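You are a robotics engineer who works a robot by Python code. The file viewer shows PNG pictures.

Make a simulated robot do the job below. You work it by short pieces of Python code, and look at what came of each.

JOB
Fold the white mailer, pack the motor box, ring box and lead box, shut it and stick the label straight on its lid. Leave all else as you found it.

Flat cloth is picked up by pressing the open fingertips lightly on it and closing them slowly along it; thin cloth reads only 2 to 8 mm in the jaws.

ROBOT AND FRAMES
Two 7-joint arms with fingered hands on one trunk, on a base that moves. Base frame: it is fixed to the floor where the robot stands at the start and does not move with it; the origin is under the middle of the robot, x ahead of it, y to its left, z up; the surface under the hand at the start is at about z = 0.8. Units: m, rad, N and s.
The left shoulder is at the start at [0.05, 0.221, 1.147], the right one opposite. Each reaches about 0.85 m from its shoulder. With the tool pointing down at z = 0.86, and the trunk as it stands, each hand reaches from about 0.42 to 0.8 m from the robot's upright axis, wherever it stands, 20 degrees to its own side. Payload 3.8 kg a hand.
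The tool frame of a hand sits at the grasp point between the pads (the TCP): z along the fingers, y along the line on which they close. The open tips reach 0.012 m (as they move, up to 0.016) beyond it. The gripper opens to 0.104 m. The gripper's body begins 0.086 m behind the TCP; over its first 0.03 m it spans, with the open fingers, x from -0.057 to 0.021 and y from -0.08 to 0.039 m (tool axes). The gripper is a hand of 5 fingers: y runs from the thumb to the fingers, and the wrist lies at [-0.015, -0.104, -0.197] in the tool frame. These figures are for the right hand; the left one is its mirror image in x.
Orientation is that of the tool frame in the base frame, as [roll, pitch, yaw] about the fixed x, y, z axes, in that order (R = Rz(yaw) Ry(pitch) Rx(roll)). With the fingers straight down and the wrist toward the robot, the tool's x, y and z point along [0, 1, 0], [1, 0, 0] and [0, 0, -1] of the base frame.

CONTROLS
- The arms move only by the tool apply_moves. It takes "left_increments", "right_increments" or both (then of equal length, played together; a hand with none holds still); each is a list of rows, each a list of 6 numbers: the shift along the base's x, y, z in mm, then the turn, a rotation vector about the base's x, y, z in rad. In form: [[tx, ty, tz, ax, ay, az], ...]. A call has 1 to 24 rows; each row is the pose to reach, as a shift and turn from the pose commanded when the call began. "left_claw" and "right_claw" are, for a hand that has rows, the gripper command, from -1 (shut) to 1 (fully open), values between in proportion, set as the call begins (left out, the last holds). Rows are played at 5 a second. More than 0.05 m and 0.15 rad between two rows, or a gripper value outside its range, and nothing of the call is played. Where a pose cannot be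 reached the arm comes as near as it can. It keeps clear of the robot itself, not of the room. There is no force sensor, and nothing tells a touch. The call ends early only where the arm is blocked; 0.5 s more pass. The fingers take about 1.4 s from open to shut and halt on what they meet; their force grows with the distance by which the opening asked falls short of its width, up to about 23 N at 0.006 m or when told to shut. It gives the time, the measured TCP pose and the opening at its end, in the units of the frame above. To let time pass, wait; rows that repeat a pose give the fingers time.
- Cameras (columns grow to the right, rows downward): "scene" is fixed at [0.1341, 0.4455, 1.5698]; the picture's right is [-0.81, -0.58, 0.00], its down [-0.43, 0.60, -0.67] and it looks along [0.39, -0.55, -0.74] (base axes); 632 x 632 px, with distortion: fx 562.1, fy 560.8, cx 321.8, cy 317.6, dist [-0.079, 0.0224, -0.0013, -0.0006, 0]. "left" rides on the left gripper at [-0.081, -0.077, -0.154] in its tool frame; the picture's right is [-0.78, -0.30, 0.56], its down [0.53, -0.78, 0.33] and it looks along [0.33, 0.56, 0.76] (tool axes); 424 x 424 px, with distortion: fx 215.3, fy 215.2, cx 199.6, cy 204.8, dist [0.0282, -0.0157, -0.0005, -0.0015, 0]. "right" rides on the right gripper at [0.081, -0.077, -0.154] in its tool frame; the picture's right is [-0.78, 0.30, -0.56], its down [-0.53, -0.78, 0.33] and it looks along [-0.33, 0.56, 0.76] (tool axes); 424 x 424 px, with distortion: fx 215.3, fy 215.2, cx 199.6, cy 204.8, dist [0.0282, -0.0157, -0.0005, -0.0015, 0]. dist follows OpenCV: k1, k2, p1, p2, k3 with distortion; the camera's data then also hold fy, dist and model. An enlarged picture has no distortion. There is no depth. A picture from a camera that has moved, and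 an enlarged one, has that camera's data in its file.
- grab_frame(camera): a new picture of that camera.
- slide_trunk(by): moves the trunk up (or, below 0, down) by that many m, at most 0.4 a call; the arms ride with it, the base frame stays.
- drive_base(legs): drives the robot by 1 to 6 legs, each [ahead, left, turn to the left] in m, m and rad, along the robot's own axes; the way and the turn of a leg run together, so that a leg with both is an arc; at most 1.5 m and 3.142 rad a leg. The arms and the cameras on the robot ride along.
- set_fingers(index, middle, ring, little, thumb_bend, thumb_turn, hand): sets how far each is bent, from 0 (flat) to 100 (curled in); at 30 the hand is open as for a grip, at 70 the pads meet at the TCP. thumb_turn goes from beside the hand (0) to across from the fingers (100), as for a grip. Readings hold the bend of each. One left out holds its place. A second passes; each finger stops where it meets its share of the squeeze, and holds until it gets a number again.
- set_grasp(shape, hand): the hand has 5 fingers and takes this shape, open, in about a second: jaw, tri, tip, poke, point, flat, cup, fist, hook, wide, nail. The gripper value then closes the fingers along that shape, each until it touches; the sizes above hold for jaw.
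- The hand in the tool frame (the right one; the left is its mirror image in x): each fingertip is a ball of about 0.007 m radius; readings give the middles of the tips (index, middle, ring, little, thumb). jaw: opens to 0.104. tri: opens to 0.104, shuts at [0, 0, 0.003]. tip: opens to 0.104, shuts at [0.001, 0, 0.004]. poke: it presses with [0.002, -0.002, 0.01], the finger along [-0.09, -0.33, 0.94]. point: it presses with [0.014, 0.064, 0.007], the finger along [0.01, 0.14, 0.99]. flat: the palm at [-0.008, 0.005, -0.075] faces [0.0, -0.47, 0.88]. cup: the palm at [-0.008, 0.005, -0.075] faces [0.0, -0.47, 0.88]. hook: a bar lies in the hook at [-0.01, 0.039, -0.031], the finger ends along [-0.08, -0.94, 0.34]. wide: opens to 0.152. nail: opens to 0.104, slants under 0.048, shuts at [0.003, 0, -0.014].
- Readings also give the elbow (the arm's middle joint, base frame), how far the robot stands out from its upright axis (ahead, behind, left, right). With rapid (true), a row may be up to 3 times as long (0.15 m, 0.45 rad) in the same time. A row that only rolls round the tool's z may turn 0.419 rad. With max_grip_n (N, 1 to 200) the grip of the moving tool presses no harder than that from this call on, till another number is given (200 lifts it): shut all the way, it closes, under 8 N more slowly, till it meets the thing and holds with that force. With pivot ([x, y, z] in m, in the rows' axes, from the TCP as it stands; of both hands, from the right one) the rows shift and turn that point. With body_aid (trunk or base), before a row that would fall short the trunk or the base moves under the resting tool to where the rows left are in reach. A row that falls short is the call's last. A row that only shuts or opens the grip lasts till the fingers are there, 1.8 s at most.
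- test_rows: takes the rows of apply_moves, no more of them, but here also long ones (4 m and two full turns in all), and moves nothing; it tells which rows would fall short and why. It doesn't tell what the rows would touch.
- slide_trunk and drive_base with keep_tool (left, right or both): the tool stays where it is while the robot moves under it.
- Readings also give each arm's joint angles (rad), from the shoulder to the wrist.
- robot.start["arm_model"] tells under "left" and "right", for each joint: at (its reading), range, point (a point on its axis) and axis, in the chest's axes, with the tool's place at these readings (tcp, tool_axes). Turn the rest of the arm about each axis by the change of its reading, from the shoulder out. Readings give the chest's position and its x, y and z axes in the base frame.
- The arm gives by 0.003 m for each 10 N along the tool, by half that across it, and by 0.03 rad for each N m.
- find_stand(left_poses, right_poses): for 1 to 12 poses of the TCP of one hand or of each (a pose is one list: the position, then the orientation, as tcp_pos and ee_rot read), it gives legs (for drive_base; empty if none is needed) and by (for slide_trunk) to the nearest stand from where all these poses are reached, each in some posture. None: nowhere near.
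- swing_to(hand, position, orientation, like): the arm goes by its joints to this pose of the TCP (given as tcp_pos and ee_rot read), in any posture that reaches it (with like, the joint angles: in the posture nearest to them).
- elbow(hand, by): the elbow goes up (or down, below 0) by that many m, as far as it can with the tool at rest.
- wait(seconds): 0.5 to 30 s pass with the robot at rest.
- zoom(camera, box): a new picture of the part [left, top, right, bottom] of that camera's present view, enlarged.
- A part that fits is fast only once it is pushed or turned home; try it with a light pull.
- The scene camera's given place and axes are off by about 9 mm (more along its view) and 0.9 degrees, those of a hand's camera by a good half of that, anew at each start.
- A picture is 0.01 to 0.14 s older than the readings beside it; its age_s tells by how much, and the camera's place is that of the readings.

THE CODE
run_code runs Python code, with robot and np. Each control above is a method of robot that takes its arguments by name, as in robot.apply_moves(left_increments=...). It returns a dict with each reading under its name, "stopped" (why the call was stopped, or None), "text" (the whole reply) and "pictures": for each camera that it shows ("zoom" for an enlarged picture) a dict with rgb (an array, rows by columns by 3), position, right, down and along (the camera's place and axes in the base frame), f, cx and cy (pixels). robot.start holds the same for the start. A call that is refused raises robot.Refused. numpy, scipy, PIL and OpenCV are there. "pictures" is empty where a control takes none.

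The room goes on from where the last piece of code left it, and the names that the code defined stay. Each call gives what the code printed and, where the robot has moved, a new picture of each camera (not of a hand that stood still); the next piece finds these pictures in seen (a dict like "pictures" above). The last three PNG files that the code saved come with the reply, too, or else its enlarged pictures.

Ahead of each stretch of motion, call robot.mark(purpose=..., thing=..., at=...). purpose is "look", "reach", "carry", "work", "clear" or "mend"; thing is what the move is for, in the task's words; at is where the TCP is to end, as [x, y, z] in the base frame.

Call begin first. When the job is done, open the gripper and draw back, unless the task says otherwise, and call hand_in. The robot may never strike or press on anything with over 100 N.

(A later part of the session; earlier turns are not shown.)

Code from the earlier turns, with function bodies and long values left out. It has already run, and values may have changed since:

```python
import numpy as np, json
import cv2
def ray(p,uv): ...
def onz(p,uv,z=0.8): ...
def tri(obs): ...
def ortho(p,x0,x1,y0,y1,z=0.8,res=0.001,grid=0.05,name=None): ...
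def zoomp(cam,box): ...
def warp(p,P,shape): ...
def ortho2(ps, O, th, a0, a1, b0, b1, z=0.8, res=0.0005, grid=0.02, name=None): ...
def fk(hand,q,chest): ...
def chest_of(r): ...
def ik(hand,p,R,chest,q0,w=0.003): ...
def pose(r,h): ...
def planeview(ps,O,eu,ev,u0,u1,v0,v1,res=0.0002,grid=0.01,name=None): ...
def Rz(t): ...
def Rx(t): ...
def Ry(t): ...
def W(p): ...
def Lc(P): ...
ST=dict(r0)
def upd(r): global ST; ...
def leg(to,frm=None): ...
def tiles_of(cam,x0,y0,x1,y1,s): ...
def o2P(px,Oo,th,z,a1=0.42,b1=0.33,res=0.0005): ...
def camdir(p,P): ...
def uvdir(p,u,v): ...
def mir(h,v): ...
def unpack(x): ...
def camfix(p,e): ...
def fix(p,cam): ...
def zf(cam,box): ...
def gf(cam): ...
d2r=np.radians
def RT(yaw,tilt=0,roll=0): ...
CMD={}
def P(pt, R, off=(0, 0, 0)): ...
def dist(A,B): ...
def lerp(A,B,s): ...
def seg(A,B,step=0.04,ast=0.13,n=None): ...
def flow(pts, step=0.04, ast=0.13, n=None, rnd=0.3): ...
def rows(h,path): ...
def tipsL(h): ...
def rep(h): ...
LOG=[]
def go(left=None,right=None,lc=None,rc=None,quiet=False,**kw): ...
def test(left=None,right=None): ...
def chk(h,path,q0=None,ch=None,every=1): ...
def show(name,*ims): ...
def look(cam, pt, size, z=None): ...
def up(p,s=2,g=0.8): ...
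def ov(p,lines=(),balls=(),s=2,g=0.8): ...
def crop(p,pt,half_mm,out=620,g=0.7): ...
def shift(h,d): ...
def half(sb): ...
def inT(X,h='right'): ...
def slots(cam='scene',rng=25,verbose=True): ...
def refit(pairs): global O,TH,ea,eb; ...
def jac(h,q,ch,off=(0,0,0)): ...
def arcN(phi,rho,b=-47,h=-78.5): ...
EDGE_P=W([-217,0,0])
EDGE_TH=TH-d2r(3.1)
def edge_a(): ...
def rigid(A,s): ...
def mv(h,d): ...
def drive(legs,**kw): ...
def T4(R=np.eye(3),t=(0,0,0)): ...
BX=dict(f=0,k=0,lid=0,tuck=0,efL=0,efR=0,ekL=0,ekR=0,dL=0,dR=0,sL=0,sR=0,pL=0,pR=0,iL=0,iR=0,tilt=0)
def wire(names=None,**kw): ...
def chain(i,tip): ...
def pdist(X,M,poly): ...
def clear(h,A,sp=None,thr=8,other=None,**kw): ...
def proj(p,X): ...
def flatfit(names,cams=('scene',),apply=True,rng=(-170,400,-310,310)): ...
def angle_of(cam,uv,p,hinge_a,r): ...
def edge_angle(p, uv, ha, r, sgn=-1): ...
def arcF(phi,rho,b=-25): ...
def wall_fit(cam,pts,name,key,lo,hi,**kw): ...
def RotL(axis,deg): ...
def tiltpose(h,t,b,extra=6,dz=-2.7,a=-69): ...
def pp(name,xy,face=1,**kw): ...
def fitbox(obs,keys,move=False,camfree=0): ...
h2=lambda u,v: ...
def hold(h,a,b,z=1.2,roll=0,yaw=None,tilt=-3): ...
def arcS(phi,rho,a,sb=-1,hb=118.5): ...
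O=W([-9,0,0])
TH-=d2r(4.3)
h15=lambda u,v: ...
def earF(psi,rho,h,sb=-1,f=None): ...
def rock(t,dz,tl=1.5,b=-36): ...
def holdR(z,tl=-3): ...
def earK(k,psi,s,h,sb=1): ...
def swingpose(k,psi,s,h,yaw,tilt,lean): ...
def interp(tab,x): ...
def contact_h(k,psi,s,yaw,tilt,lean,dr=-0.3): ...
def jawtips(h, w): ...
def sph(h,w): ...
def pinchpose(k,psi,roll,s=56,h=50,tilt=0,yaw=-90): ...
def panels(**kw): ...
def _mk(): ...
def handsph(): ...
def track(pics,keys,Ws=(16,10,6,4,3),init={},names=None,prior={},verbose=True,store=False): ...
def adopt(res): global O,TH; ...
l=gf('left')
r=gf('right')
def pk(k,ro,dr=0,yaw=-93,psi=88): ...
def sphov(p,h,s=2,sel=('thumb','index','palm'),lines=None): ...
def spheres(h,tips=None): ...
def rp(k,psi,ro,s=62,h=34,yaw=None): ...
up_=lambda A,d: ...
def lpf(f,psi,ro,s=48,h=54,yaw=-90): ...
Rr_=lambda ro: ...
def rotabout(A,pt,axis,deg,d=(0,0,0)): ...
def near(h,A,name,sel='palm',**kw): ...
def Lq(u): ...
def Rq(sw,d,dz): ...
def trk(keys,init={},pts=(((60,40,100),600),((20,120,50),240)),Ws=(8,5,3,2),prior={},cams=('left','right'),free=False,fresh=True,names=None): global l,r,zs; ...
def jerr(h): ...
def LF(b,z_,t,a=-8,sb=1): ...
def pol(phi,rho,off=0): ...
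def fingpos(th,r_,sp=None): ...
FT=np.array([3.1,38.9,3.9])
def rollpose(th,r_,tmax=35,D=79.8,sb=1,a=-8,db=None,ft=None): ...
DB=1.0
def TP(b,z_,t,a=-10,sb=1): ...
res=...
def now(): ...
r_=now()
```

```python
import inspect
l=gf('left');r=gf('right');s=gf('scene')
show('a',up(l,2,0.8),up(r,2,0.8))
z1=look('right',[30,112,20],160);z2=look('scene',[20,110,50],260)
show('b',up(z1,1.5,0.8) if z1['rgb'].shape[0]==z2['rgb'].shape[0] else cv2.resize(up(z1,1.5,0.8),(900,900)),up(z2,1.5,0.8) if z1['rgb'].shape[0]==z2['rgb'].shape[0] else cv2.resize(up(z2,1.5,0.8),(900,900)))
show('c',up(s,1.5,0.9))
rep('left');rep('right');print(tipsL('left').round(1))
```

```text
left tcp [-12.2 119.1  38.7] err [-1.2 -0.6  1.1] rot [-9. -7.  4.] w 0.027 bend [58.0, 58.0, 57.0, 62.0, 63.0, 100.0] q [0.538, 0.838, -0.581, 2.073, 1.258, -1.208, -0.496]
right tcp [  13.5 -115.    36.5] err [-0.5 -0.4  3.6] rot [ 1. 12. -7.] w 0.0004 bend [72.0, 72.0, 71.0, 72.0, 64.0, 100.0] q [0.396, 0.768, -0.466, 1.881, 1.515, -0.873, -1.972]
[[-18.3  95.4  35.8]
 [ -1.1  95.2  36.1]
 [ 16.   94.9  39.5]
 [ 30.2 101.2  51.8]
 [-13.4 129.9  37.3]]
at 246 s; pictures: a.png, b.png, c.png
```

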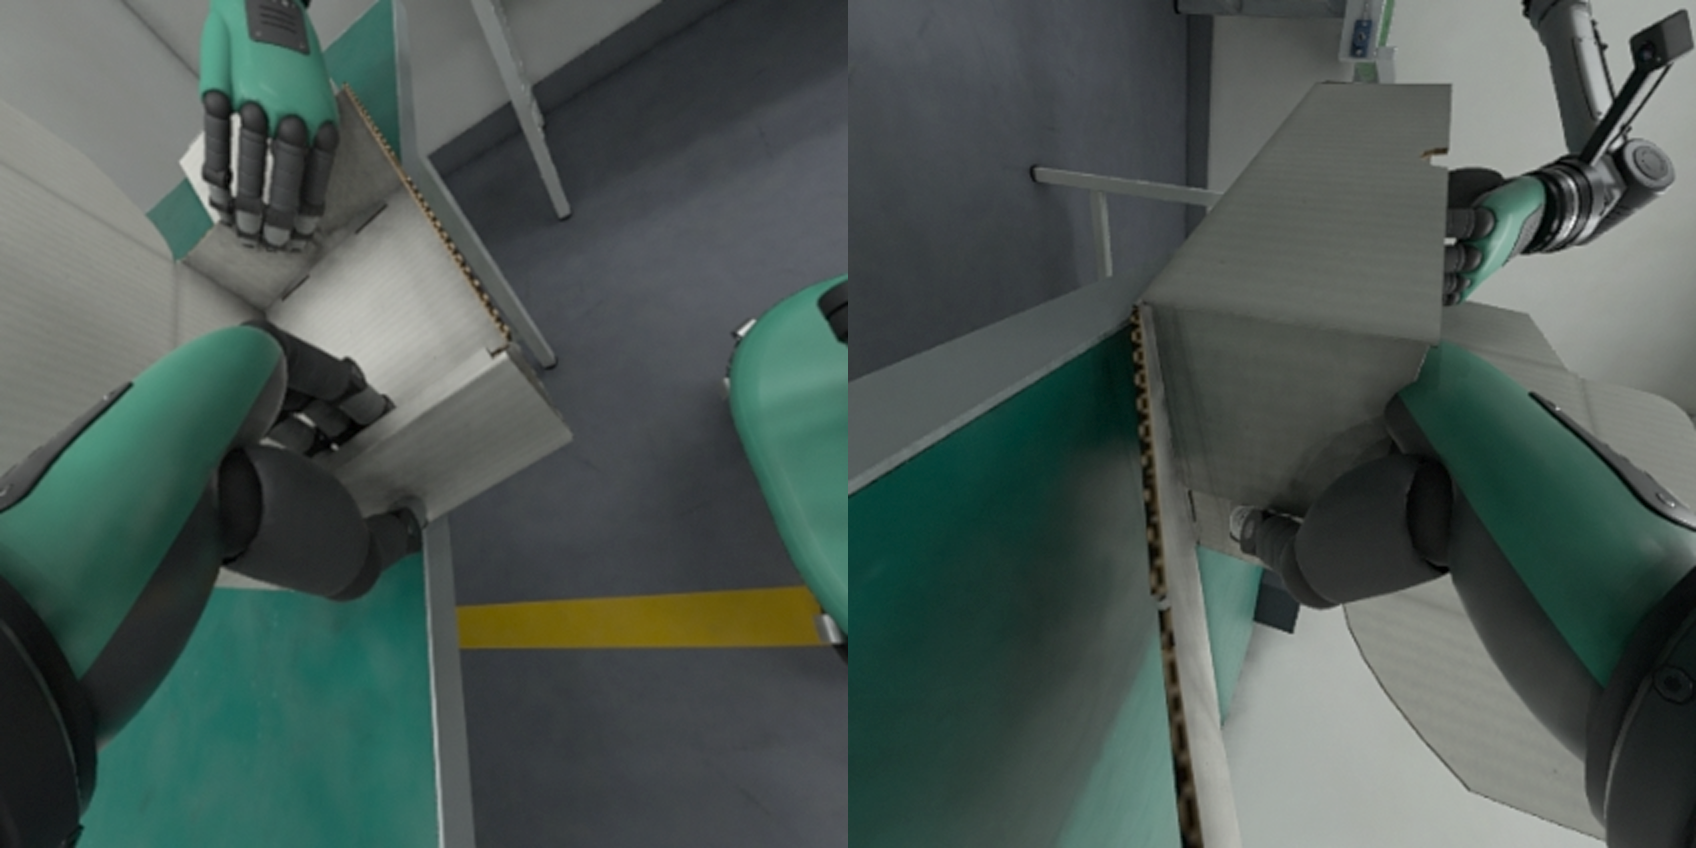

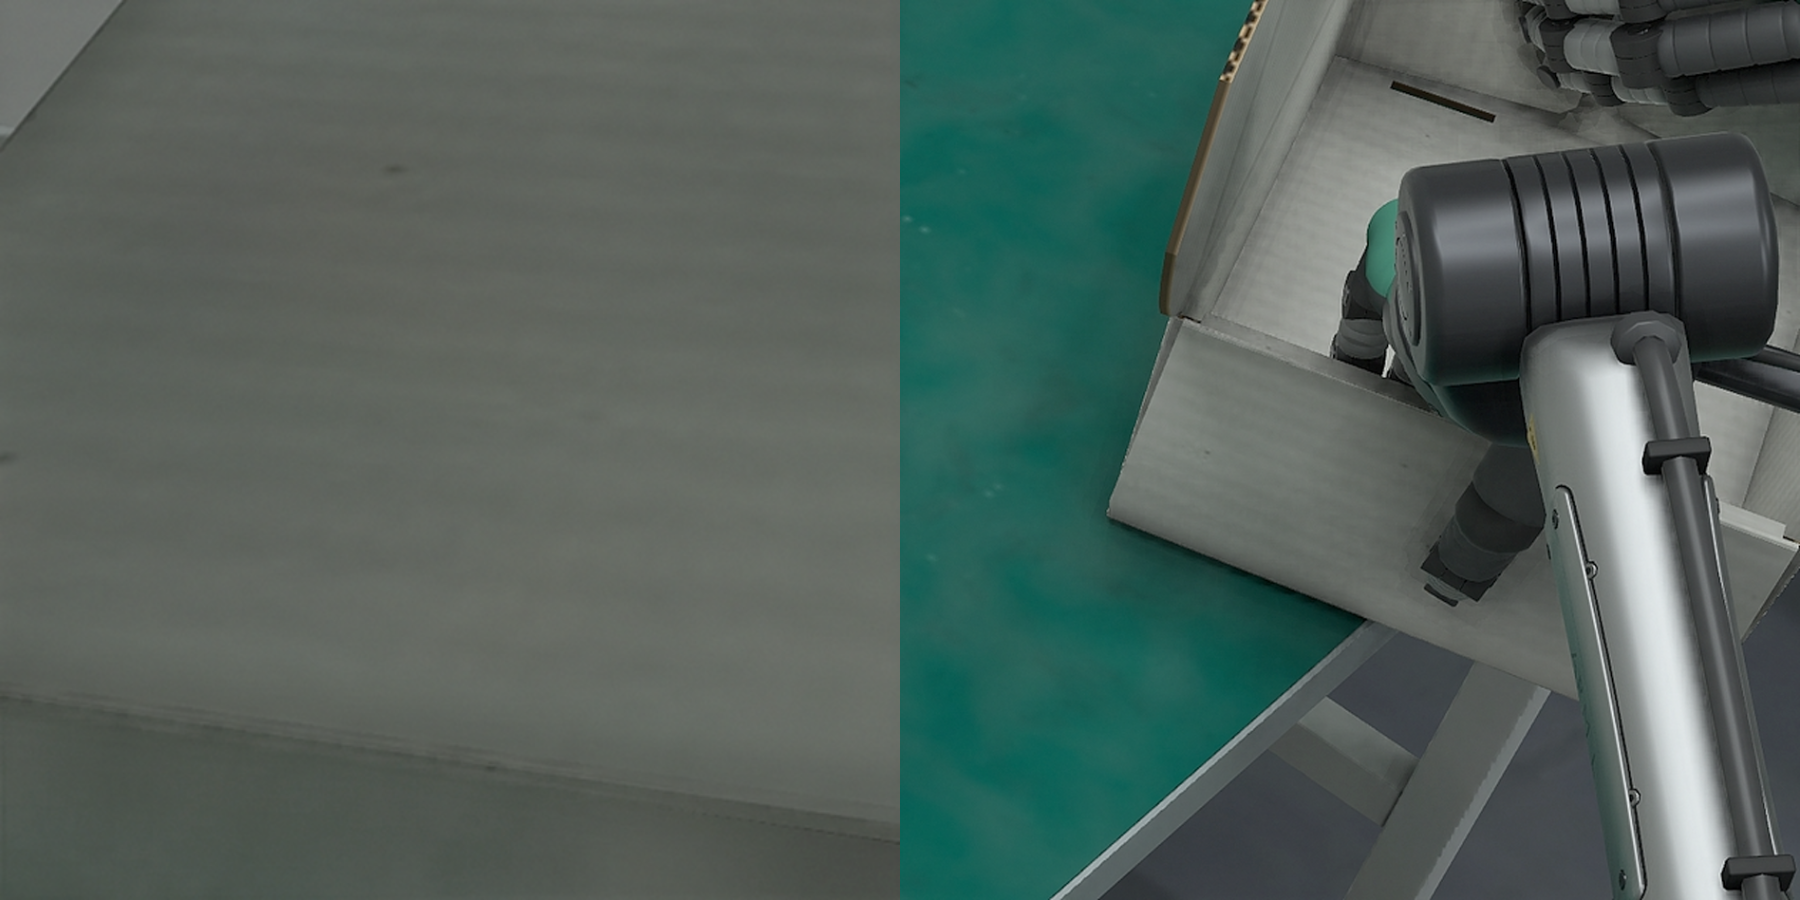

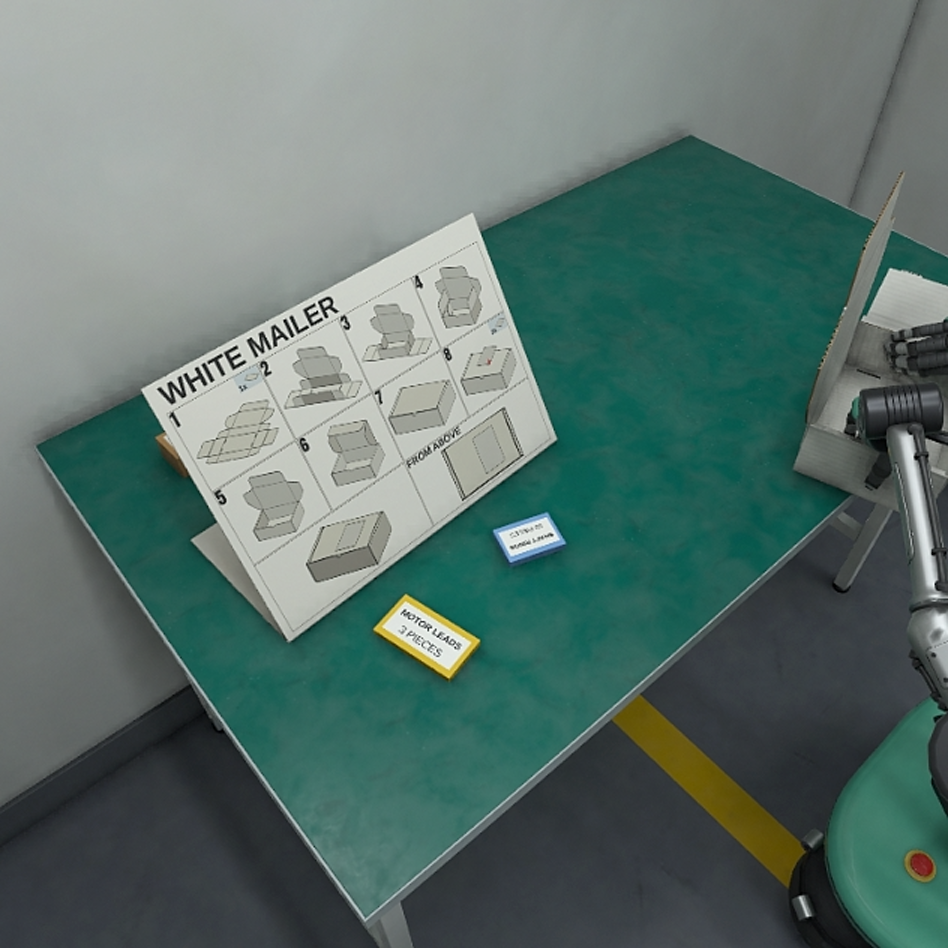

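```python
robot.mark(purpose='work',thing='white mailer left inner wall',at=list(TP(121,34,0,-11)[0]))
r_=go(left=seg(CMD['left'],TP(121,34,0,-11),n=4),lc=-1)
print(tipsL('left').round(1));print(r_['text'])
```

```text
TEXT ["left joints allow a turn about the tool's z of: [2.967, -1.745]"]
left tcp [-12.5 119.4  38.7] err [-1.5 -1.6  1.1] rot [-9. -3. -5.] w 0.0227 bend [58.0, 59.0, 59.0, 64.0, 63.0, 100.0] q [0.569, 0.826, -0.604, 2.066, 1.243, -1.248, -0.478]
[[-18.9  97.5  34.5]
 [ -1.7  97.1  34.8]
 [ 15.3  96.8  39. ]
 [ 29.7 102.4  51.3]
 [-13.6 130.3  37.7]]
clock: 247.3
left_tcp_pos: [0.1525, -0.3599, 0.838]
left_ee_rot: [3.133, -0.003, 0.09]
left_gripper_width: 0.0227
left_shape: jaw
left_bend: [58.0, 59.0, 59.0, 64.0, 63.0, 100.0]
left_fingertips: [[-0.0063, 0.0219, 0.0044], [0.0109, 0.0222, 0.0041], [0.0279, 0.0225, 0.0], [0.0423, 0.0169, -0.0123], [-0.0011, -0.0109, 0.0009]]
left_joint angles: [0.569, 0.826, -0.604, 2.066, 1.243, -1.248, -0.478]
left_elbow: [-0.0338, 0.0072, 0.9659]
right_tcp_pos: [0.2007, -0.5909, 0.8359]
right_ee_rot: [-3.137, 0.922, -2.955]
right_gripper_width: 0.0005
right_shape: jaw
right_bend: [72.0, 72.0, 71.0, 72.0, 64.0, 100.0]
right_fingertips: [[0.007, 0.0004, 0.0029], [-0.0122, 0.0003, 0.0023], [-0.0281, 0.0008, 0.0005], [-0.0427, 0.0019, -0.0122], [-0.0009, -0.0114, 0.0012]]
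right_joint angles: [0.396, 0.768, -0.466, 1.883, 1.511, -0.871, -1.969]
right_elbow: [-0.2414, -0.8069, 0.9448]
left joints allow a turn about the tool's z of: [2.967, -1.745]
trunk travel left (down, up): [-0.225, 0.231]
robot x, y, heading: [-0.2787, -0.3744, -0.222]
stands out: [0.543, 0.365, 0.503, 0.494]
chest position: [-0.2698, -0.3759, 1.1535]
chest axes: [[0.9667, -0.2143, -0.1398], [0.2165, 0.9763, 0.0001], [0.1365, -0.0304, 0.9902]]
at 247 s; pictures: scene, left
```

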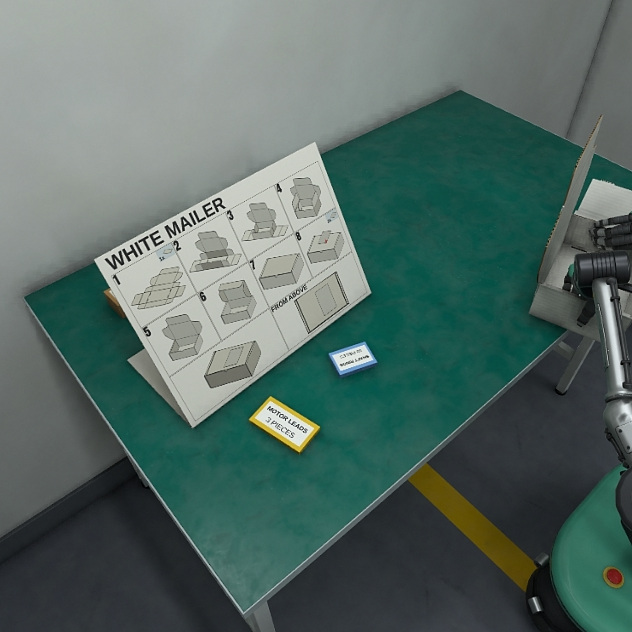

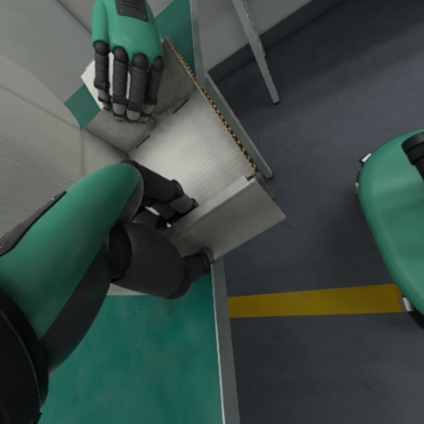

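```python
r_=go(left=seg(CMD['left'],TP(121.5,36.5,4,-11),n=3)+[TP(121.5,36.5,4,-11)]*2,lc=-1)
print(tipsL('left').round(1));print(ST['left_fingertips'])
```

```text
TEXT ["left joints allow a turn about the tool's z of: [2.967, -1.92]"]
left tcp [ -9.9 122.1  41.2] err [1.1 0.3 1.1] rot [-3. -4.  4.] w 0.0145 bend [66.0, 65.0, 65.0, 66.0, 66.0, 100.0] q [0.51, 0.857, -0.553, 2.079, 1.293, -1.178, -0.524]
[[-16.1 109.5  39.6]
 [  1.  107.6  39.5]
 [ 18.7 106.5  43.3]
 [ 32.  107.5  55.8]
 [-11.5 126.5  40.8]]
[[-0.0063, 0.0124, 0.0025], [0.0108, 0.0143, 0.0028], [0.0285, 0.0158, -0.0008], [0.0419, 0.0157, -0.0133], [-0.0016, -0.0045, 0.0001]]
at 249 s; pictures: scene, left
```

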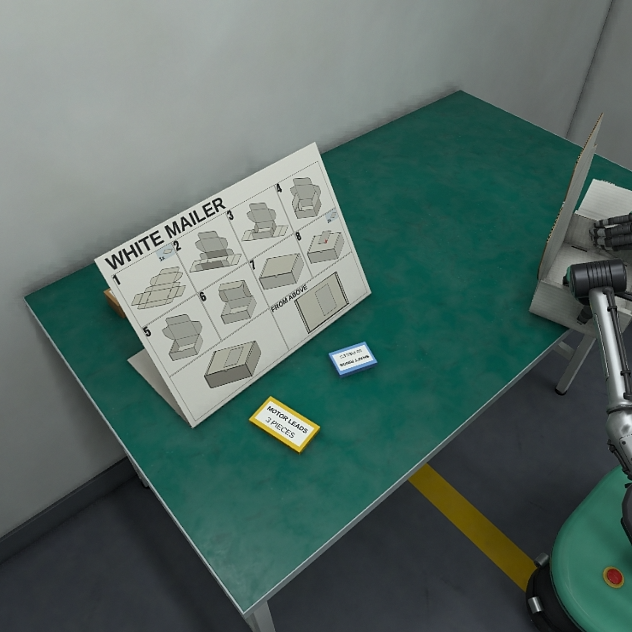

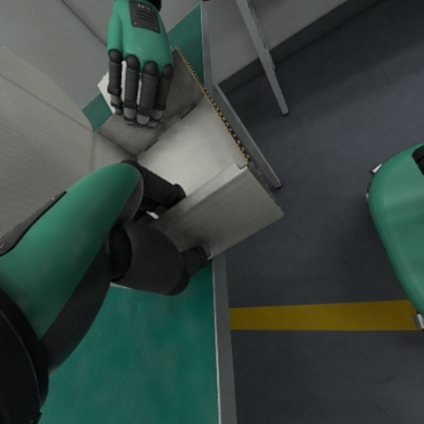

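```python
BX.update(pL=90,iL=90)
res=trk(['f','k','sL','pL','iL'],pts=(((40,110,50),200),((0,110,50),300)),prior=dict(iL=5,pL=5))
print(res)
z1=look('left',[-70,116,75],70);z2=look('scene',[65,116,70],70)
show('c',cv2.resize(up(z1,1.5,0.8),(900,900)),cv2.resize(up(z2,1.5,0.8),(900,900)))
```

```text
{'da': -0.8, 'db': -6.0, 'dz': 0.0, 'rx': 0.0, 'ry': -0.0, 'rz': 0.1, 'f': 96.0, 'k': 86.6, 'sL': 90.3, 'pL': 90.0, 'iL': 90.0} off [-0.8  2.   1.3 -3.6  0.2  4.3] n 170 med 0.38 inl 0.99
{'da': -0.8, 'db': -6.0, 'dz': 0.0, 'rx': 0.0, 'ry': -0.0, 'rz': 0.1, 'f': 96.0, 'k': 86.6, 'sL': 90.3, 'pL': 90.0, 'iL': 90.0}
at 249 s; pictures: a.png, b.png, c.png
```

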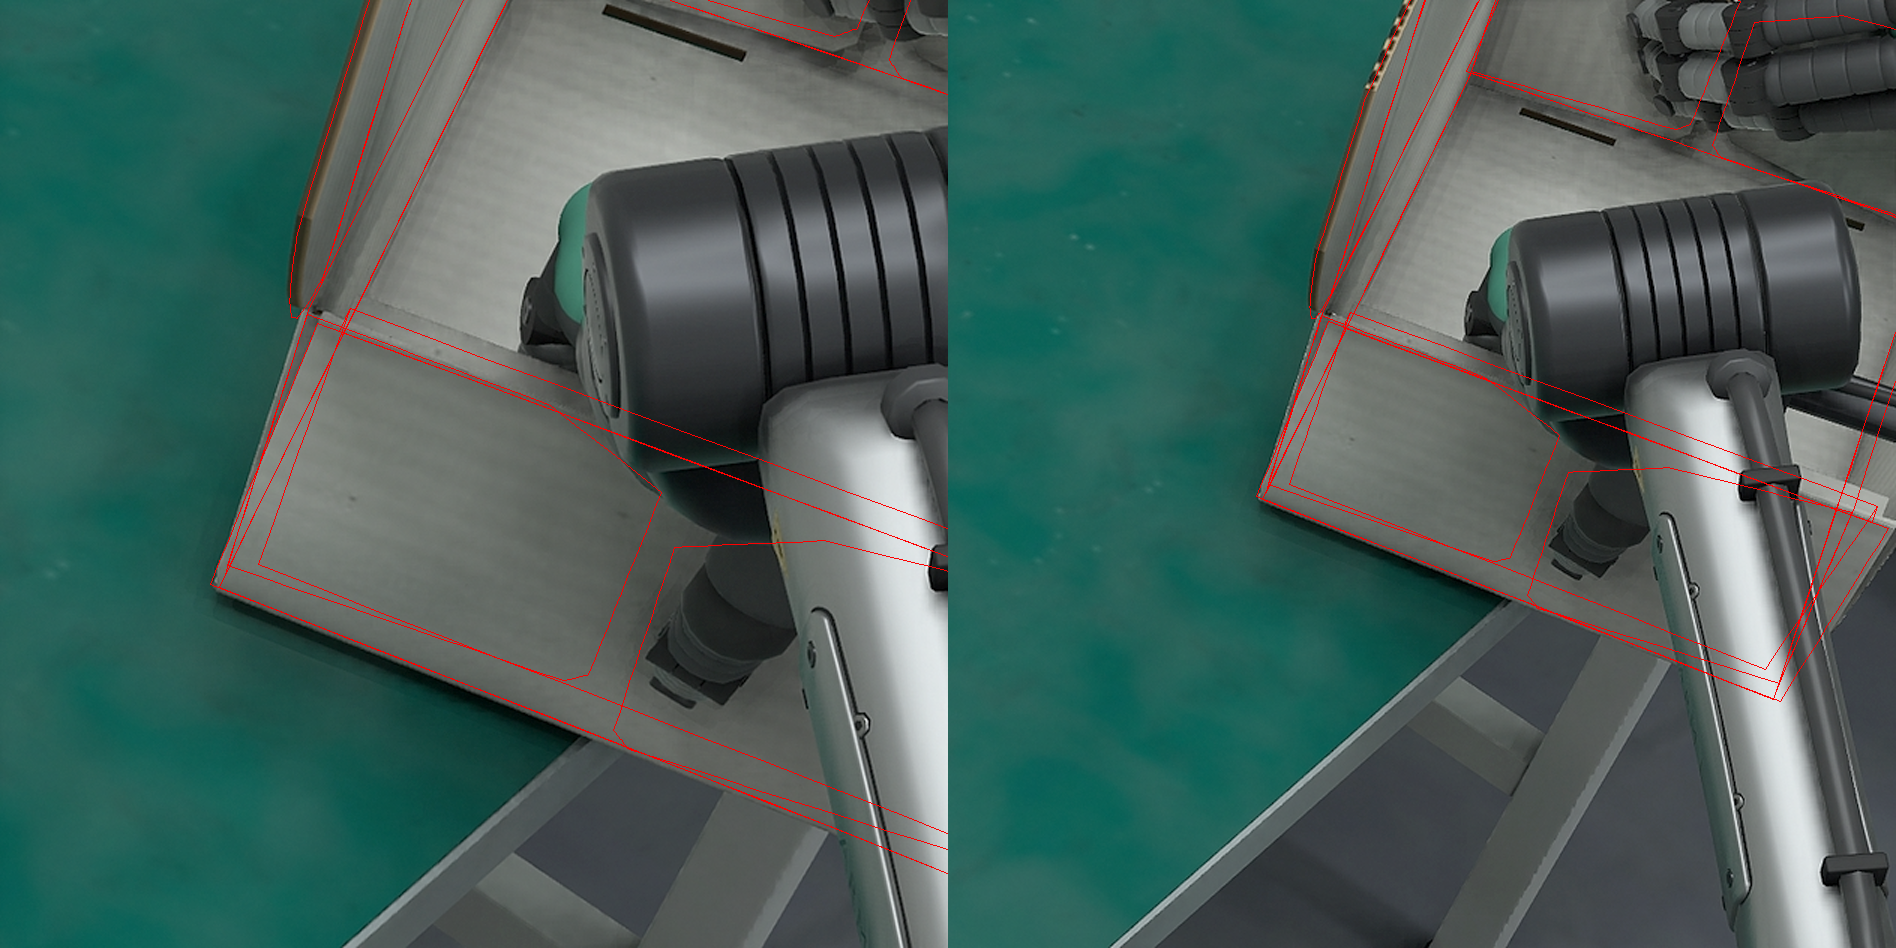

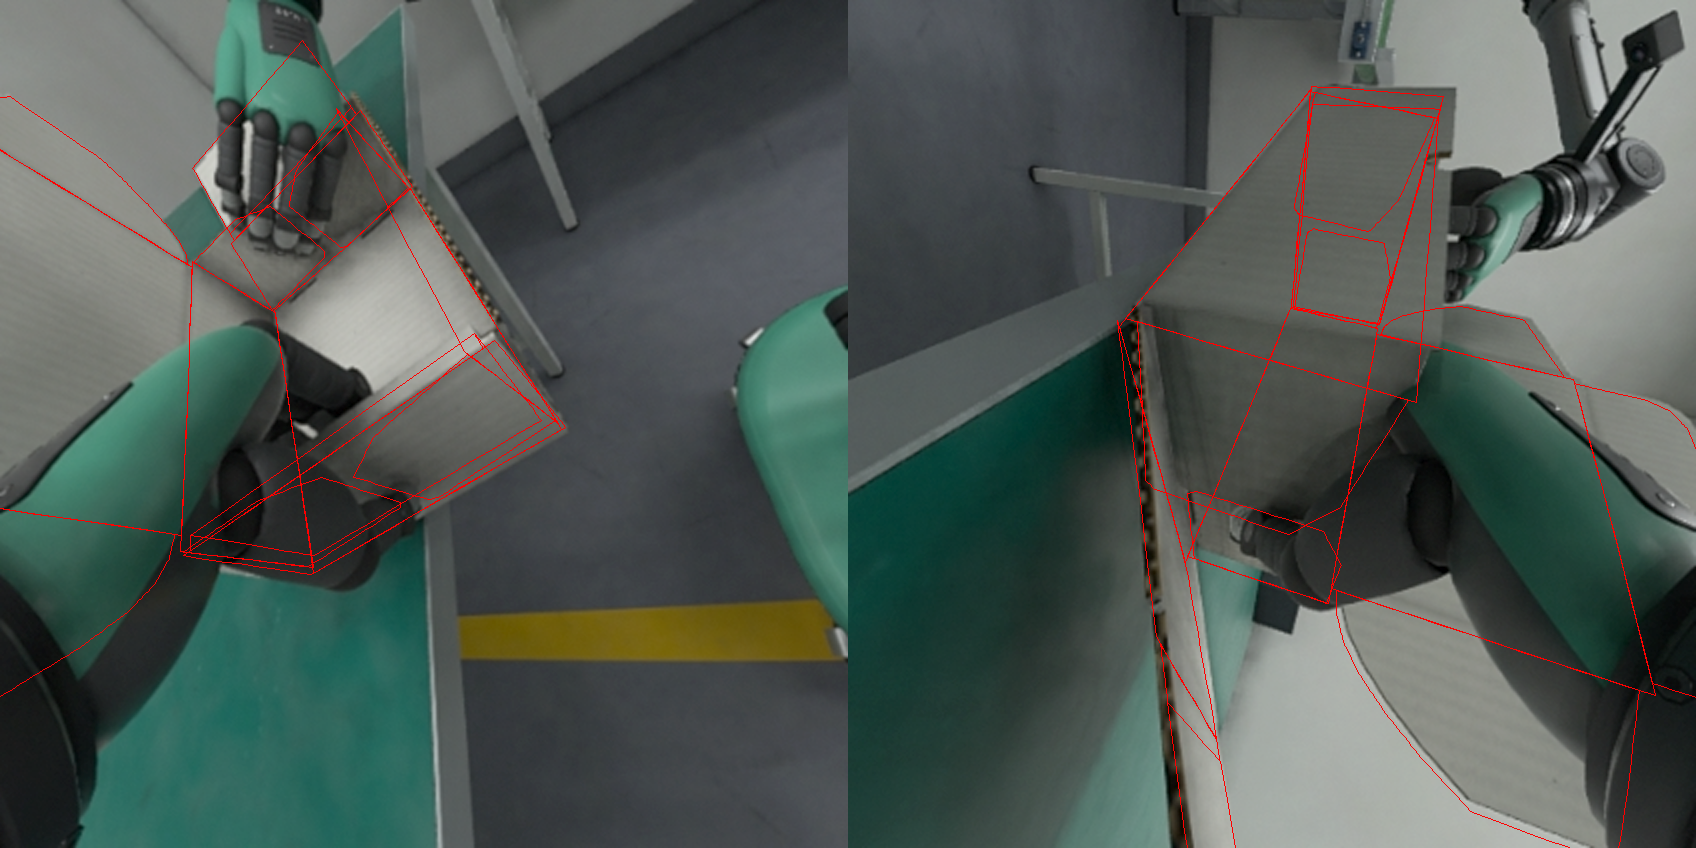

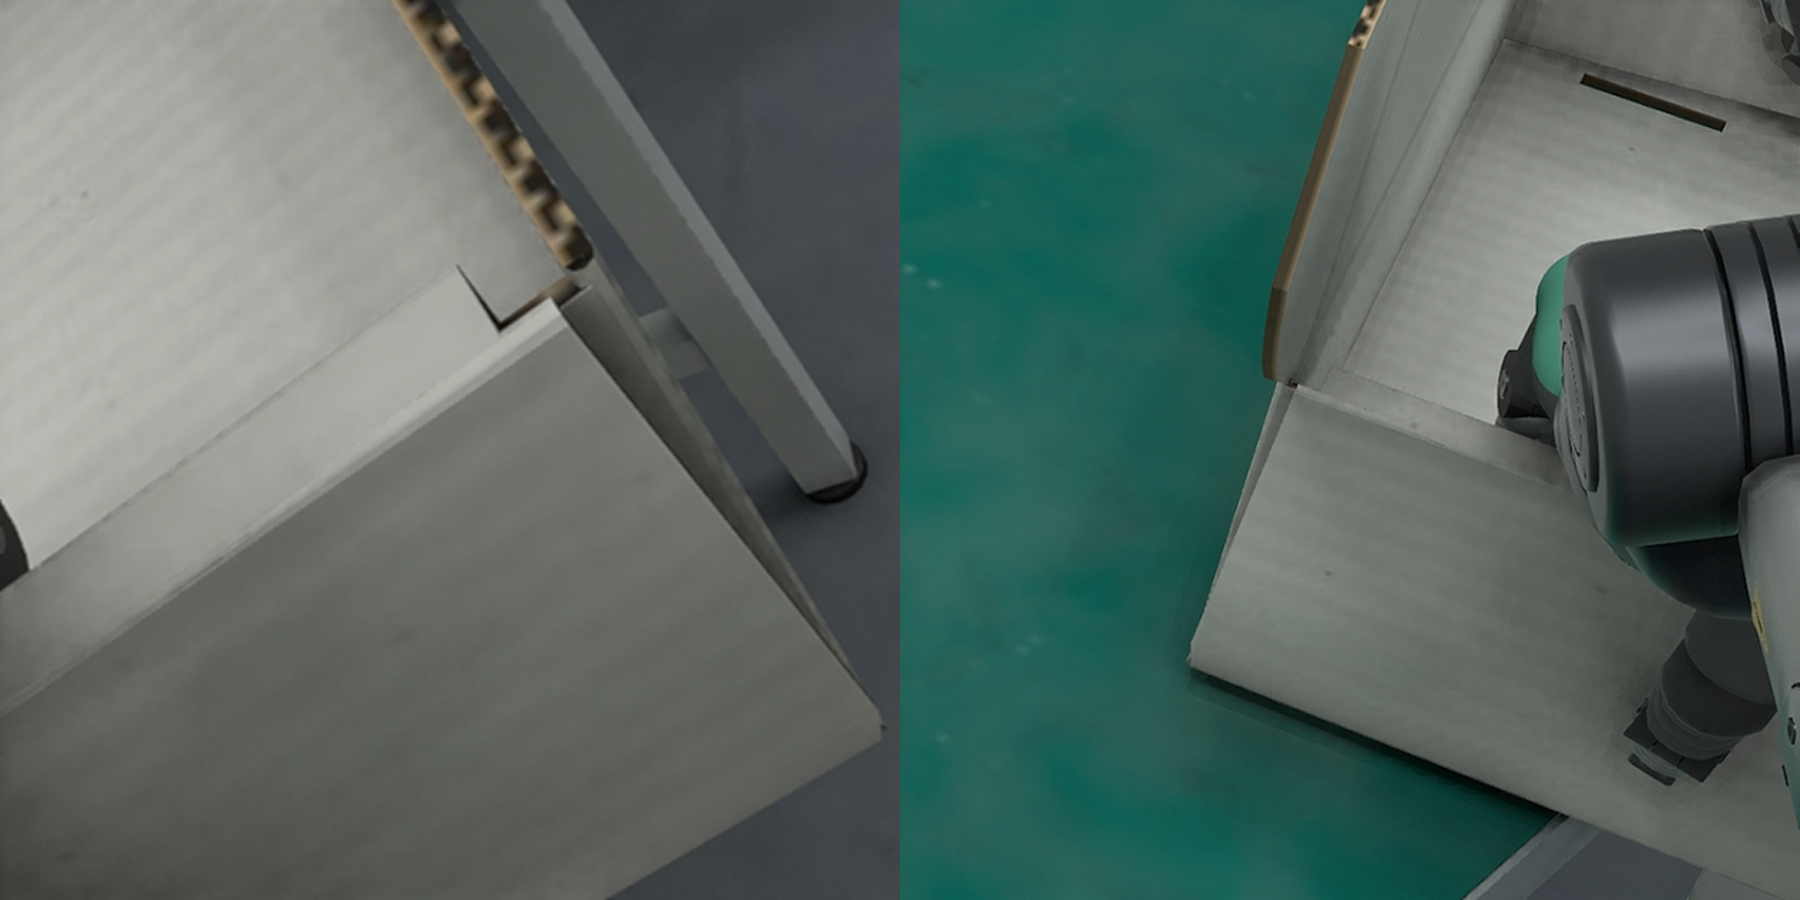

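```python
r_=go(left=seg(CMD['left'],TP(121.5,30.5,0,-11),n=3),lc=-1)
print(tipsL('left').round(1));print(ST['left_fingertips']);rep('right')
z1=look('left',[-70,116,60],100);z2=look('scene',[50,116,40],130)
show('c',cv2.resize(up(z1,1.5,0.8),(900,900)),cv2.resize(up(z2,1.5,0.8),(900,900)))
```

```text
TEXT ["left joints allow a turn about the tool's z of: [2.967, -2.269]"]
left tcp [-11.4 121.6  36.1] err [-0.4  0.1  2. ] rot [-8.  0. -1.] w 0.0131 bend [66.0, 65.0, 65.0, 67.0, 67.0, 100.0] q [0.562, 0.829, -0.6, 2.063, 1.244, -1.243, -0.483]
[[-17.7 109.2  33.7]
 [ -0.6 107.3  33.4]
 [ 17.1 105.8  37. ]
 [ 31.  107.3  48.6]
 [-13.  126.1  36. ]]
[[-0.0063, 0.0124, 0.0025], [0.0108, 0.0143, 0.0028], [0.0285, 0.0158, -0.0008], [0.0424, 0.0143, -0.0124], [-0.0016, -0.0045, 0.0001]]
right tcp [  13.5 -115.    36.4] err [-0.5 -0.4  3.5] rot [-0. 13. -4.] w 0.001 bend [72.0, 72.0, 71.0, 72.0, 64.0, 100.0] q [0.394, 0.768, -0.464, 1.878, 1.52, -0.874, -1.979]
at 250 s; pictures: scene, left, c.png
```

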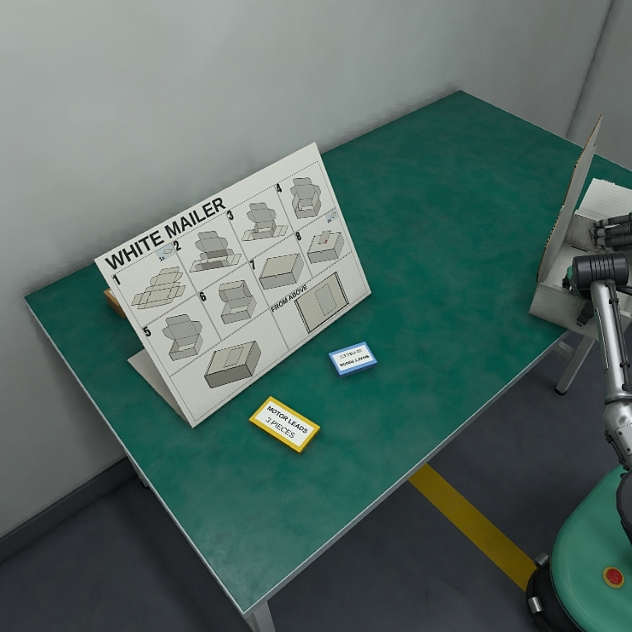

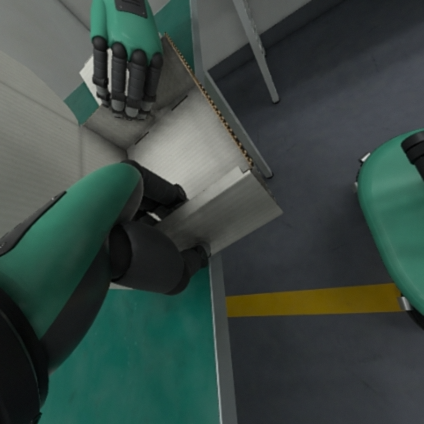

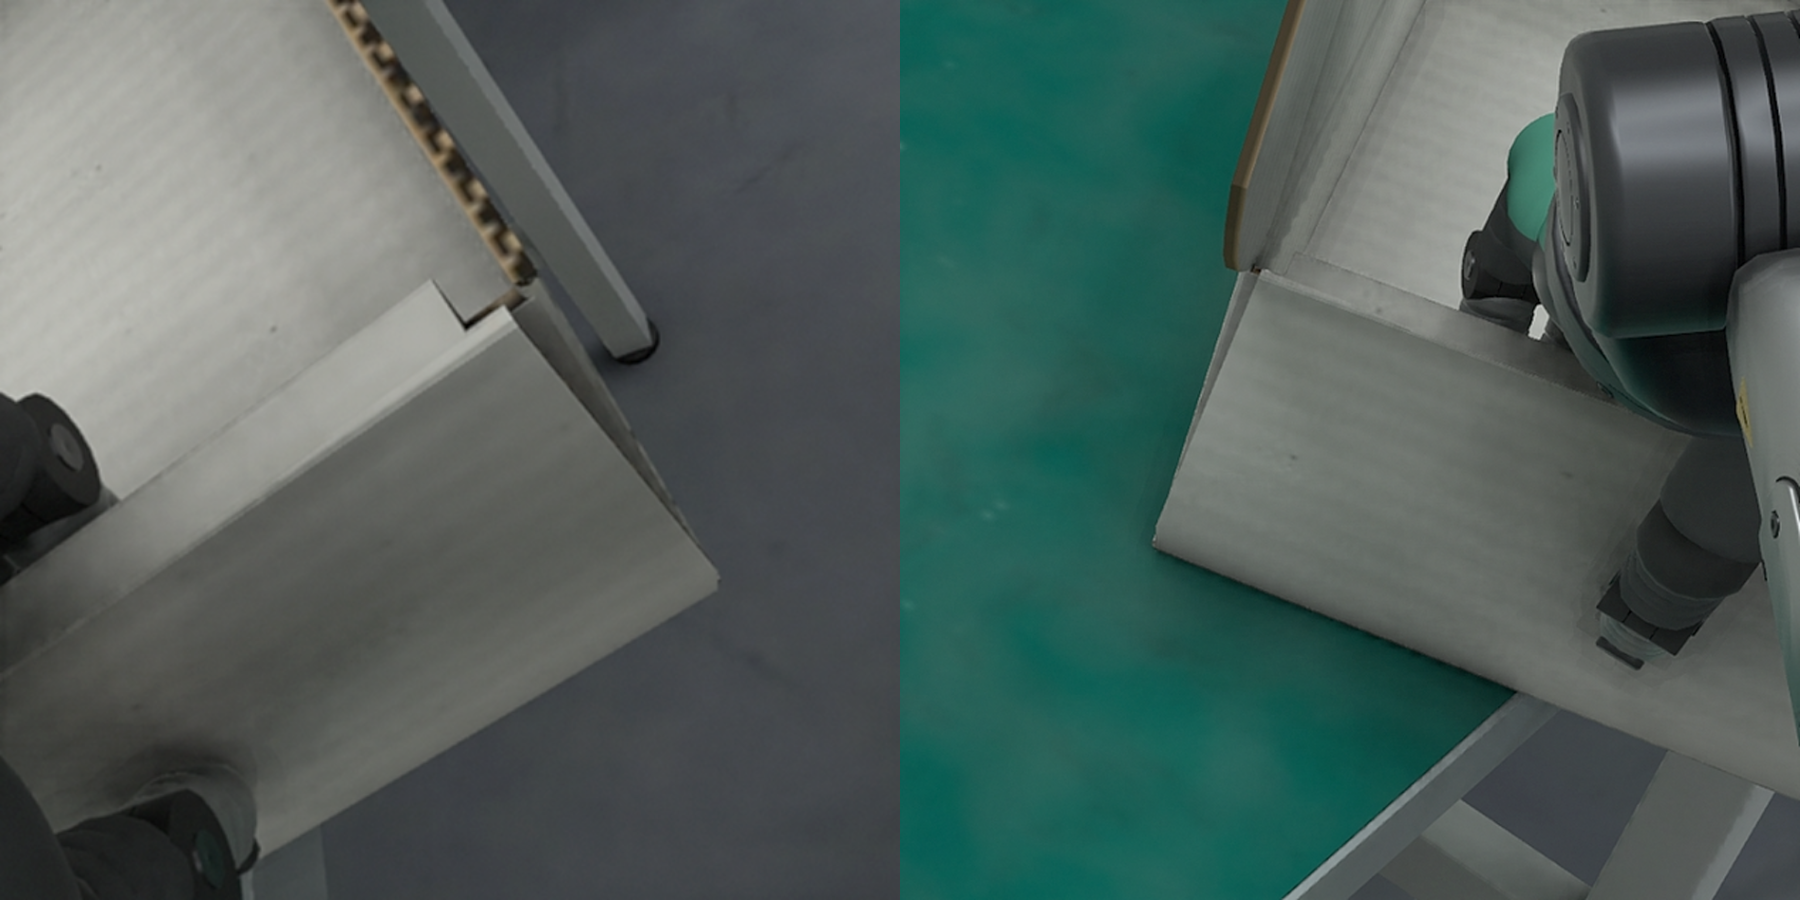

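```python
def Tf(p): return ((np.array([p[0],p[1],0])-[EDGE_P[0],EDGE_P[1],0])@Rz(EDGE_TH))[:2]*1000
def Tw(u,v,z=0): return np.array([EDGE_P[0],EDGE_P[1],0.7993])+Rz(EDGE_TH)@np.array([u,v,z])/1000
print(EDGE_P,np.degrees(EDGE_TH))
for n,p in dict(box=O,boardR=(0.507,-0.216),boardL=(0.572,0.212),boardTL=(0.70,0.19),ring=(0.445,-0.065),lead=(0.455,0.11),motor=(0.865,0.065),dispL=(0.774,-0.266),dispR=(0.749,-0.383),robot=ST['robot x, y, heading'],scene=(0.134,0.4455)).items(): print(n,Tf(p).round(0))
s=gf('scene')
for uv in [(25,297),(247,612),(461,91)]: print(uv,Tf(onz(s,uv,0.7993)[0]).round(0))
for i,(c,s_) in enumerate(LOG[-16:]):
    A=c['left'];R=Rz(-TH)@A[1];print(i,s_['clock'],Lc(A[0]).round(1),'zdir',R[:,2].round(2),'w',s_['left_gripper_width'],s_['left_joint angles'])
print(FT,DB)
print(robot.start['arm_model']['right'])
```

```text
[ 0.141 -0.466  0.799] -12.213709166498033
box [37. -4.]
boardR [304. 322.]
boardL [277. 754.]
boardTL [407. 759.]
ring [212. 456.]
lead [185. 629.]
motor [595. 672.]
dispL [576. 329.]
dispR [576. 210.]
robot [-430.    1.]
scene [-200.  889.]
(25, 297) [738. 839.]
(247, 612) [ -1. 839.]
(461, 91) [ 733. -467.]
0 227.5 [-69.9 136.4  72.1] zdir [ 0.12  0.01 -0.99] w 0.04 [0.489, 1.042, -0.599, 2.428, 1.091, -1.159, -0.199]
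1 228.8 [-61.7 121.8  73. ] zdir [ 0.12  0.   -0.99] w 0.0163 [0.552, 0.962, -0.642, 2.37, 1.087, -1.203, -0.23]
2 230.4 [-37.1 122.4  59.2] zdir [-0.27 -0.01 -0.96] w 0.0002 [0.649, 0.834, -0.623, 1.997, 1.492, -1.339, -0.38]
3 232.3 [-30.1 122.5  50. ] zdir [-0.38 -0.01 -0.93] w 0.0002 [0.677, 0.784, -0.632, 1.866, 1.569, -1.395, -0.415]
4 233.0 [-30.1 122.5  50. ] zdir [-0.38 -0.01 -0.93] w 0.0002 [0.677, 0.784, -0.632, 1.866, 1.569, -1.393, -0.414]
5 233.6 [-30.1 122.5  50. ] zdir [-0.38 -0.01 -0.93] w 0.0002 [0.677, 0.784, -0.634, 1.868, 1.569, -1.393, -0.414]
6 236.8 [-10.3 319.9  49.6] zdir [-0.   -0.62 -0.79] w 0.064 [-0.29, 0.754, 0.426, 1.799, 2.135, -1.401, -1.499]
7 239.5 [-11.1 181.5 122.2] zdir [-0.   -0.58 -0.82] w 0.0639 [-0.059, 0.876, 0.127, 2.115, 1.972, -1.051, -1.086]
8 241.2 [-11.1 117.  109.4] zdir [-0.   -0.57 -0.82] w 0.0631 [0.15, 0.824, -0.154, 2.103, 1.794, -0.941, -0.97]
9 242.8 [-11.1  94.3  52.7] zdir [-0.   -0.3  -0.96] w 0.0644 [0.4, 0.826, -0.468, 2.065, 1.417, -1.005, -0.667]
10 243.9 [-11.  106.5  42.6] zdir [-0.   -0.14 -0.99] w 0.0504 [0.494, 0.827, -0.545, 2.063, 1.307, -1.127, -0.552]
11 245.3 [-11.  119.6  37.6] zdir [-0.   -0.03 -1.  ] w 0.0358 [0.538, 0.838, -0.581, 2.073, 1.258, -1.21, -0.494]
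12 246.2 [-11.  119.6  37.6] zdir [-0.   -0.03 -1.  ] w 0.027 [0.538, 0.838, -0.581, 2.073, 1.258, -1.208, -0.496]
13 247.3 [-11.  121.   37.6] zdir [-0.  0. -1.] w 0.0227 [0.569, 0.826, -0.604, 2.066, 1.243, -1.248, -0.478]
14 249.3 [-11.  121.8  40.1] zdir [-0.   -0.07 -1.  ] w 0.0145 [0.51, 0.857, -0.553, 2.079, 1.293, -1.178, -0.524]
15 250.3 [-11.  121.5  34.1] zdir [-0. -0. -1.] w 0.0131 [0.562, 0.829, -0.6, 2.063, 1.244, -1.243, -0.483]
[ 3.1 38.9  3.9] 1.0
{'at': [-0.25936, 1.27968, 0.40352, 2.4651, 0.9451, -1.2994, 0.77859], 'range': [[-1.15192, 2.96706], [-0.40143, 2.56563], [-2.56563, 2.56563], [0.03491, 2.51327], [-2.86234, 2.86234], [-2.00713, 2.00713], [-3.00197, 3.00197]], 'point': [[0.0397, -0.152, 0.0002], [0.0397, -0.221, 0.0002], [0.0333, -0.305, -0.0241], [0.0474, -0.5041, -0.077], [0.1395, -0.4535, -0.0481], [0.2899, -0.3026, 0.0181], [0.3289, -0.3027, -0.0207]], 'axis': [[0.0, -1.0, 0.0], [-0.9666, 0.0, 0.2562], [-0.0736, -0.9579, -0.2775], [-0.1539, -0.264, 0.9522], [0.6743, 0.6763, 0.2965], [0.4953, -0.712, 0.4977], [0.7085, -0.0005, -0.7058]], 'slides': [False, False, False, False, False, False, False], 'tcp': [0.4211, -0.2877, -0.1625], 'tool_axes': [[0.0005, 1.0, -0.0002], [0.99, -0.0005, 0.1411], [0.1411, -0.0003, -0.99]]}
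at 250 s; pictures: none, as the robot has not moved
```

```python
O0,TH0=O.copy(),TH
def moved(A,On,THn,O_=None,TH_=None):
    O_=O if O_ is None else O_;TH_=TH if TH_ is None else TH_
    Rm=Rz(THn-TH_);return (On+Rm@(A[0]-O_),Rm@A[1])
for (u,v,dth) in [(120,30,0),(120,-20,0),(115,60,0)]:
    O,TH=O0,TH0
    On=Tw(u,v);THn=EDGE_TH+d2r(dth)
    L1=moved(CMD['left'],On,THn);R1=moved(CMD['right'],On,THn)
    pl=seg(CMD['left'],L1,n=4);pr=seg(CMD['right'],R1,n=4)
    print('---',u,v,dth)
    ql=chk('left',pl,every=3);qr=chk('right',pr,every=3)
    O,TH=On,THn
    path=[R1,P([-10,-150,110],RT(90,20)),P([-10,-320,50],RT(90,38)),P([-10,-260,110],RT(90,38)),P([-10,-181,122],RT(90,35)),P([-10,-117,109],RT(90,35)),P([-10,-94,53],RT(90,17)),P([-10,-120,38],RT(90,2))]
    chk('right',flow(path,n=24),q0=qr,every=3)
O,TH=O0,TH0
```

```text
--- 120 30 0
0 [ 0.64  0.77 -0.61  1.91  1.31 -1.3  -0.64] e0.0 elb [-148.  485.  167.] wr [ 44. 226. 231.]
3 [ 0.93  0.58 -0.66  1.36  1.44 -1.49 -1.12] e0.0 elb [-97. 419. 186.] wr [162. 221. 231.]
0 [ 0.4   0.73 -0.49  1.87  1.42 -0.81 -1.9 ] e0.0 elb [-443. -280.  137.] wr [-120. -219.  163.]
3 [ 0.43  0.58 -0.51  1.85  0.99 -0.76 -1.53] e0.0 elb [-417. -249.  115.] wr [-100. -176.  163.]
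0 [ 0.48  0.59 -0.5   1.83  1.09 -0.86 -1.48] e0.0 elb [-394. -400.  122.] wr [-112. -242.  182.]
3 [ 0.64  0.58 -0.45  1.71  1.34 -1.16 -1.35] e0.0 elb [-359. -399.  142.] wr [ -68. -272.  228.]
6 [ 0.8   0.54 -0.43  1.49  1.55 -1.41 -1.23] e0.0 elb [-324. -390.  163.] wr [ -19. -303.  252.]
9 [ 0.83  0.56 -0.33  1.22  1.75 -1.6  -1.34] e0.0 elb [-321. -397.  172.] wr [   5. -389.  221.]
12 [ 0.95  0.57 -0.26  0.69  1.86 -1.83 -1.71] e0.1 elb [-303. -402.  197.] wr [   5. -510.  152.]
15 [ 0.83  0.54 -0.24  1.14  1.88 -1.66 -1.39] e0.0 elb [-321. -396.  171.] wr [   5. -423.  212.]
18 [ 0.8   0.42 -0.34  1.29  1.77 -1.48 -1.28] e0.0 elb [-316. -362.  152.] wr [   5. -318.  208.]
21 [ 0.86  0.41 -0.54  1.33  1.5  -1.43 -1.15] e0.0 elb [-303. -354.  161.] wr [   5. -251.  216.]
23 [ 0.93  0.44 -0.65  1.35  1.36 -1.48 -1.06] e0.0 elb [-293. -358.  174.] wr [   5. -231.  232.]
--- 120 -20 0
0 [ 0.66  0.75 -0.64  1.91  1.29 -1.3  -0.62] e0.0 elb [-145.  478.  164.] wr [ 40. 214. 231.]
3 [ 0.95  0.49 -0.71  1.37  1.39 -1.46 -1.04] e0.0 elb [-93. 394. 182.] wr [147. 173. 231.]
0 [ 0.39  0.76 -0.46  1.87  1.46 -0.82 -1.93] e0.0 elb [-448. -284.  141.] wr [-124. -231.  163.]
3 [ 0.4   0.7  -0.46  1.85  1.18 -0.73 -1.65] e0.0 elb [-439. -274.  132.] wr [-115. -224.  163.]
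0 [ 0.45  0.71 -0.44  1.83  1.26 -0.84 -1.59] e0.0 elb [-407. -381.  139.] wr [-112. -242.  182.]
3 [ 0.63  0.7  -0.43  1.69  1.49 -1.15 -1.44] e0.0 elb [-371. -380.  159.] wr [ -68. -272.  228.]
6 [ 0.81  0.65 -0.44  1.45  1.67 -1.42 -1.31] e0.0 elb [-333. -368.  179.] wr [ -19. -303.  252.]
9 [ 0.88  0.65 -0.38  1.12  1.85 -1.64 -1.43] e0.0 elb [-322. -368.  190.] wr [   5. -389.  221.]
12 [ 1.22  0.56 -0.42  0.22  1.82 -1.95 -1.95] e2.8 elb [-267. -347.  254.] wr [   2. -508.  154.]
15 [ 0.89  0.63 -0.3   1.01  1.97 -1.72 -1.48] e0.0 elb [-319. -366.  192.] wr [   5. -423.  212.]
18 [ 0.82  0.53 -0.37  1.24  1.89 -1.52 -1.34] e0.0 elb [-321. -340.  166.] wr [   5. -318.  208.]
21 [ 0.87  0.53 -0.56  1.31  1.61 -1.44 -1.22] e0.0 elb [-311. -335.  173.] wr [   5. -251.  216.]
23 [ 0.94  0.55 -0.66  1.35  1.46 -1.48 -1.13] e0.0 elb [-303. -339.  186.] wr [   5. -231.  232.]
--- 115 60 0
0 [ 0.63  0.79 -0.6   1.91  1.33 -1.3  -0.66] e0.0 elb [-150.  491.  169.] wr [ 45. 233. 231.]
3 [ 0.9   0.64 -0.63  1.38  1.47 -1.51 -1.16] e0.0 elb [-102.  437.  188.] wr [167. 251. 231.]
0 [ 0.4   0.72 -0.5   1.88  1.39 -0.81 -1.88] e0.0 elb [-440. -278.  135.] wr [-119. -212.  163.]
3 [ 0.44  0.51 -0.54  1.86  0.88 -0.78 -1.46] e0.0 elb [-408. -231.  105.] wr [ -95. -146.  163.]
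0 [ 0.48  0.51 -0.52  1.85  0.98 -0.88 -1.42] e0.0 elb [-386. -411.  111.] wr [-112. -242.  182.]
3 [ 0.64  0.5  -0.46  1.74  1.25 -1.17 -1.3 ] e0.0 elb [-350. -410.  131.] wr [ -68. -272.  228.]
6 [ 0.78  0.47 -0.42  1.53  1.47 -1.41 -1.17] e0.0 elb [-317. -401.  152.] wr [ -19. -303.  252.]
9 [ 0.79  0.5  -0.3   1.3   1.68 -1.58 -1.28] e0.0 elb [-318. -412.  159.] wr [   5. -389.  221.]
12 [ 0.84  0.54 -0.19  0.87  1.84 -1.78 -1.62] e0.0 elb [-313. -426.  174.] wr [   5. -510.  152.]
15 [ 0.78  0.49 -0.21  1.23  1.82 -1.63 -1.33] e0.0 elb [-319. -412.  157.] wr [   5. -423.  212.]
18 [ 0.77  0.36 -0.33  1.34  1.7  -1.46 -1.23] e0.0 elb [-313. -373.  141.] wr [   5. -318.  208.]
21 [ 0.84  0.34 -0.53  1.35  1.42 -1.43 -1.1 ] e0.0 elb [-297. -365.  152.] wr [   5. -251.  216.]
23 [ 0.91  0.37 -0.63  1.37  1.29 -1.49 -1.01] e0.0 elb [-287. -369.  166.] wr [   5. -231.  232.]
at 250 s; pictures: none, as the robot has not moved
```

```python
print(rollpose.__code__.co_filename, LF.__code__.co_filename, pol.__code__.co_filename, TP.__code__.co_filename)
print(''.join(inspect.findsource(LF)[0]))
print('=====')
print(''.join(inspect.findsource(pol)[0]))
print('=====')
print(''.join(inspect.findsource(TP)[0]))
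print('=====')
print(''.join(inspect.findsource(rollpose)[0]))
```

```text
code113 code108 code108 code117
res.update(db=0,ekL=81,ekR=89);adopt(res)
FT=np.array([2.3,38.3,7.3])   # between index and middle tip, left hand, opening 63
=====
res.update(db=0,ekL=81,ekR=89);adopt(res)
FT=np.array([2.3,38.3,7.3])   # between index and middle tip, left hand, opening 63
=====
=====
DB=1.5
at 250 s; pictures: none, as the robot has not moved
```

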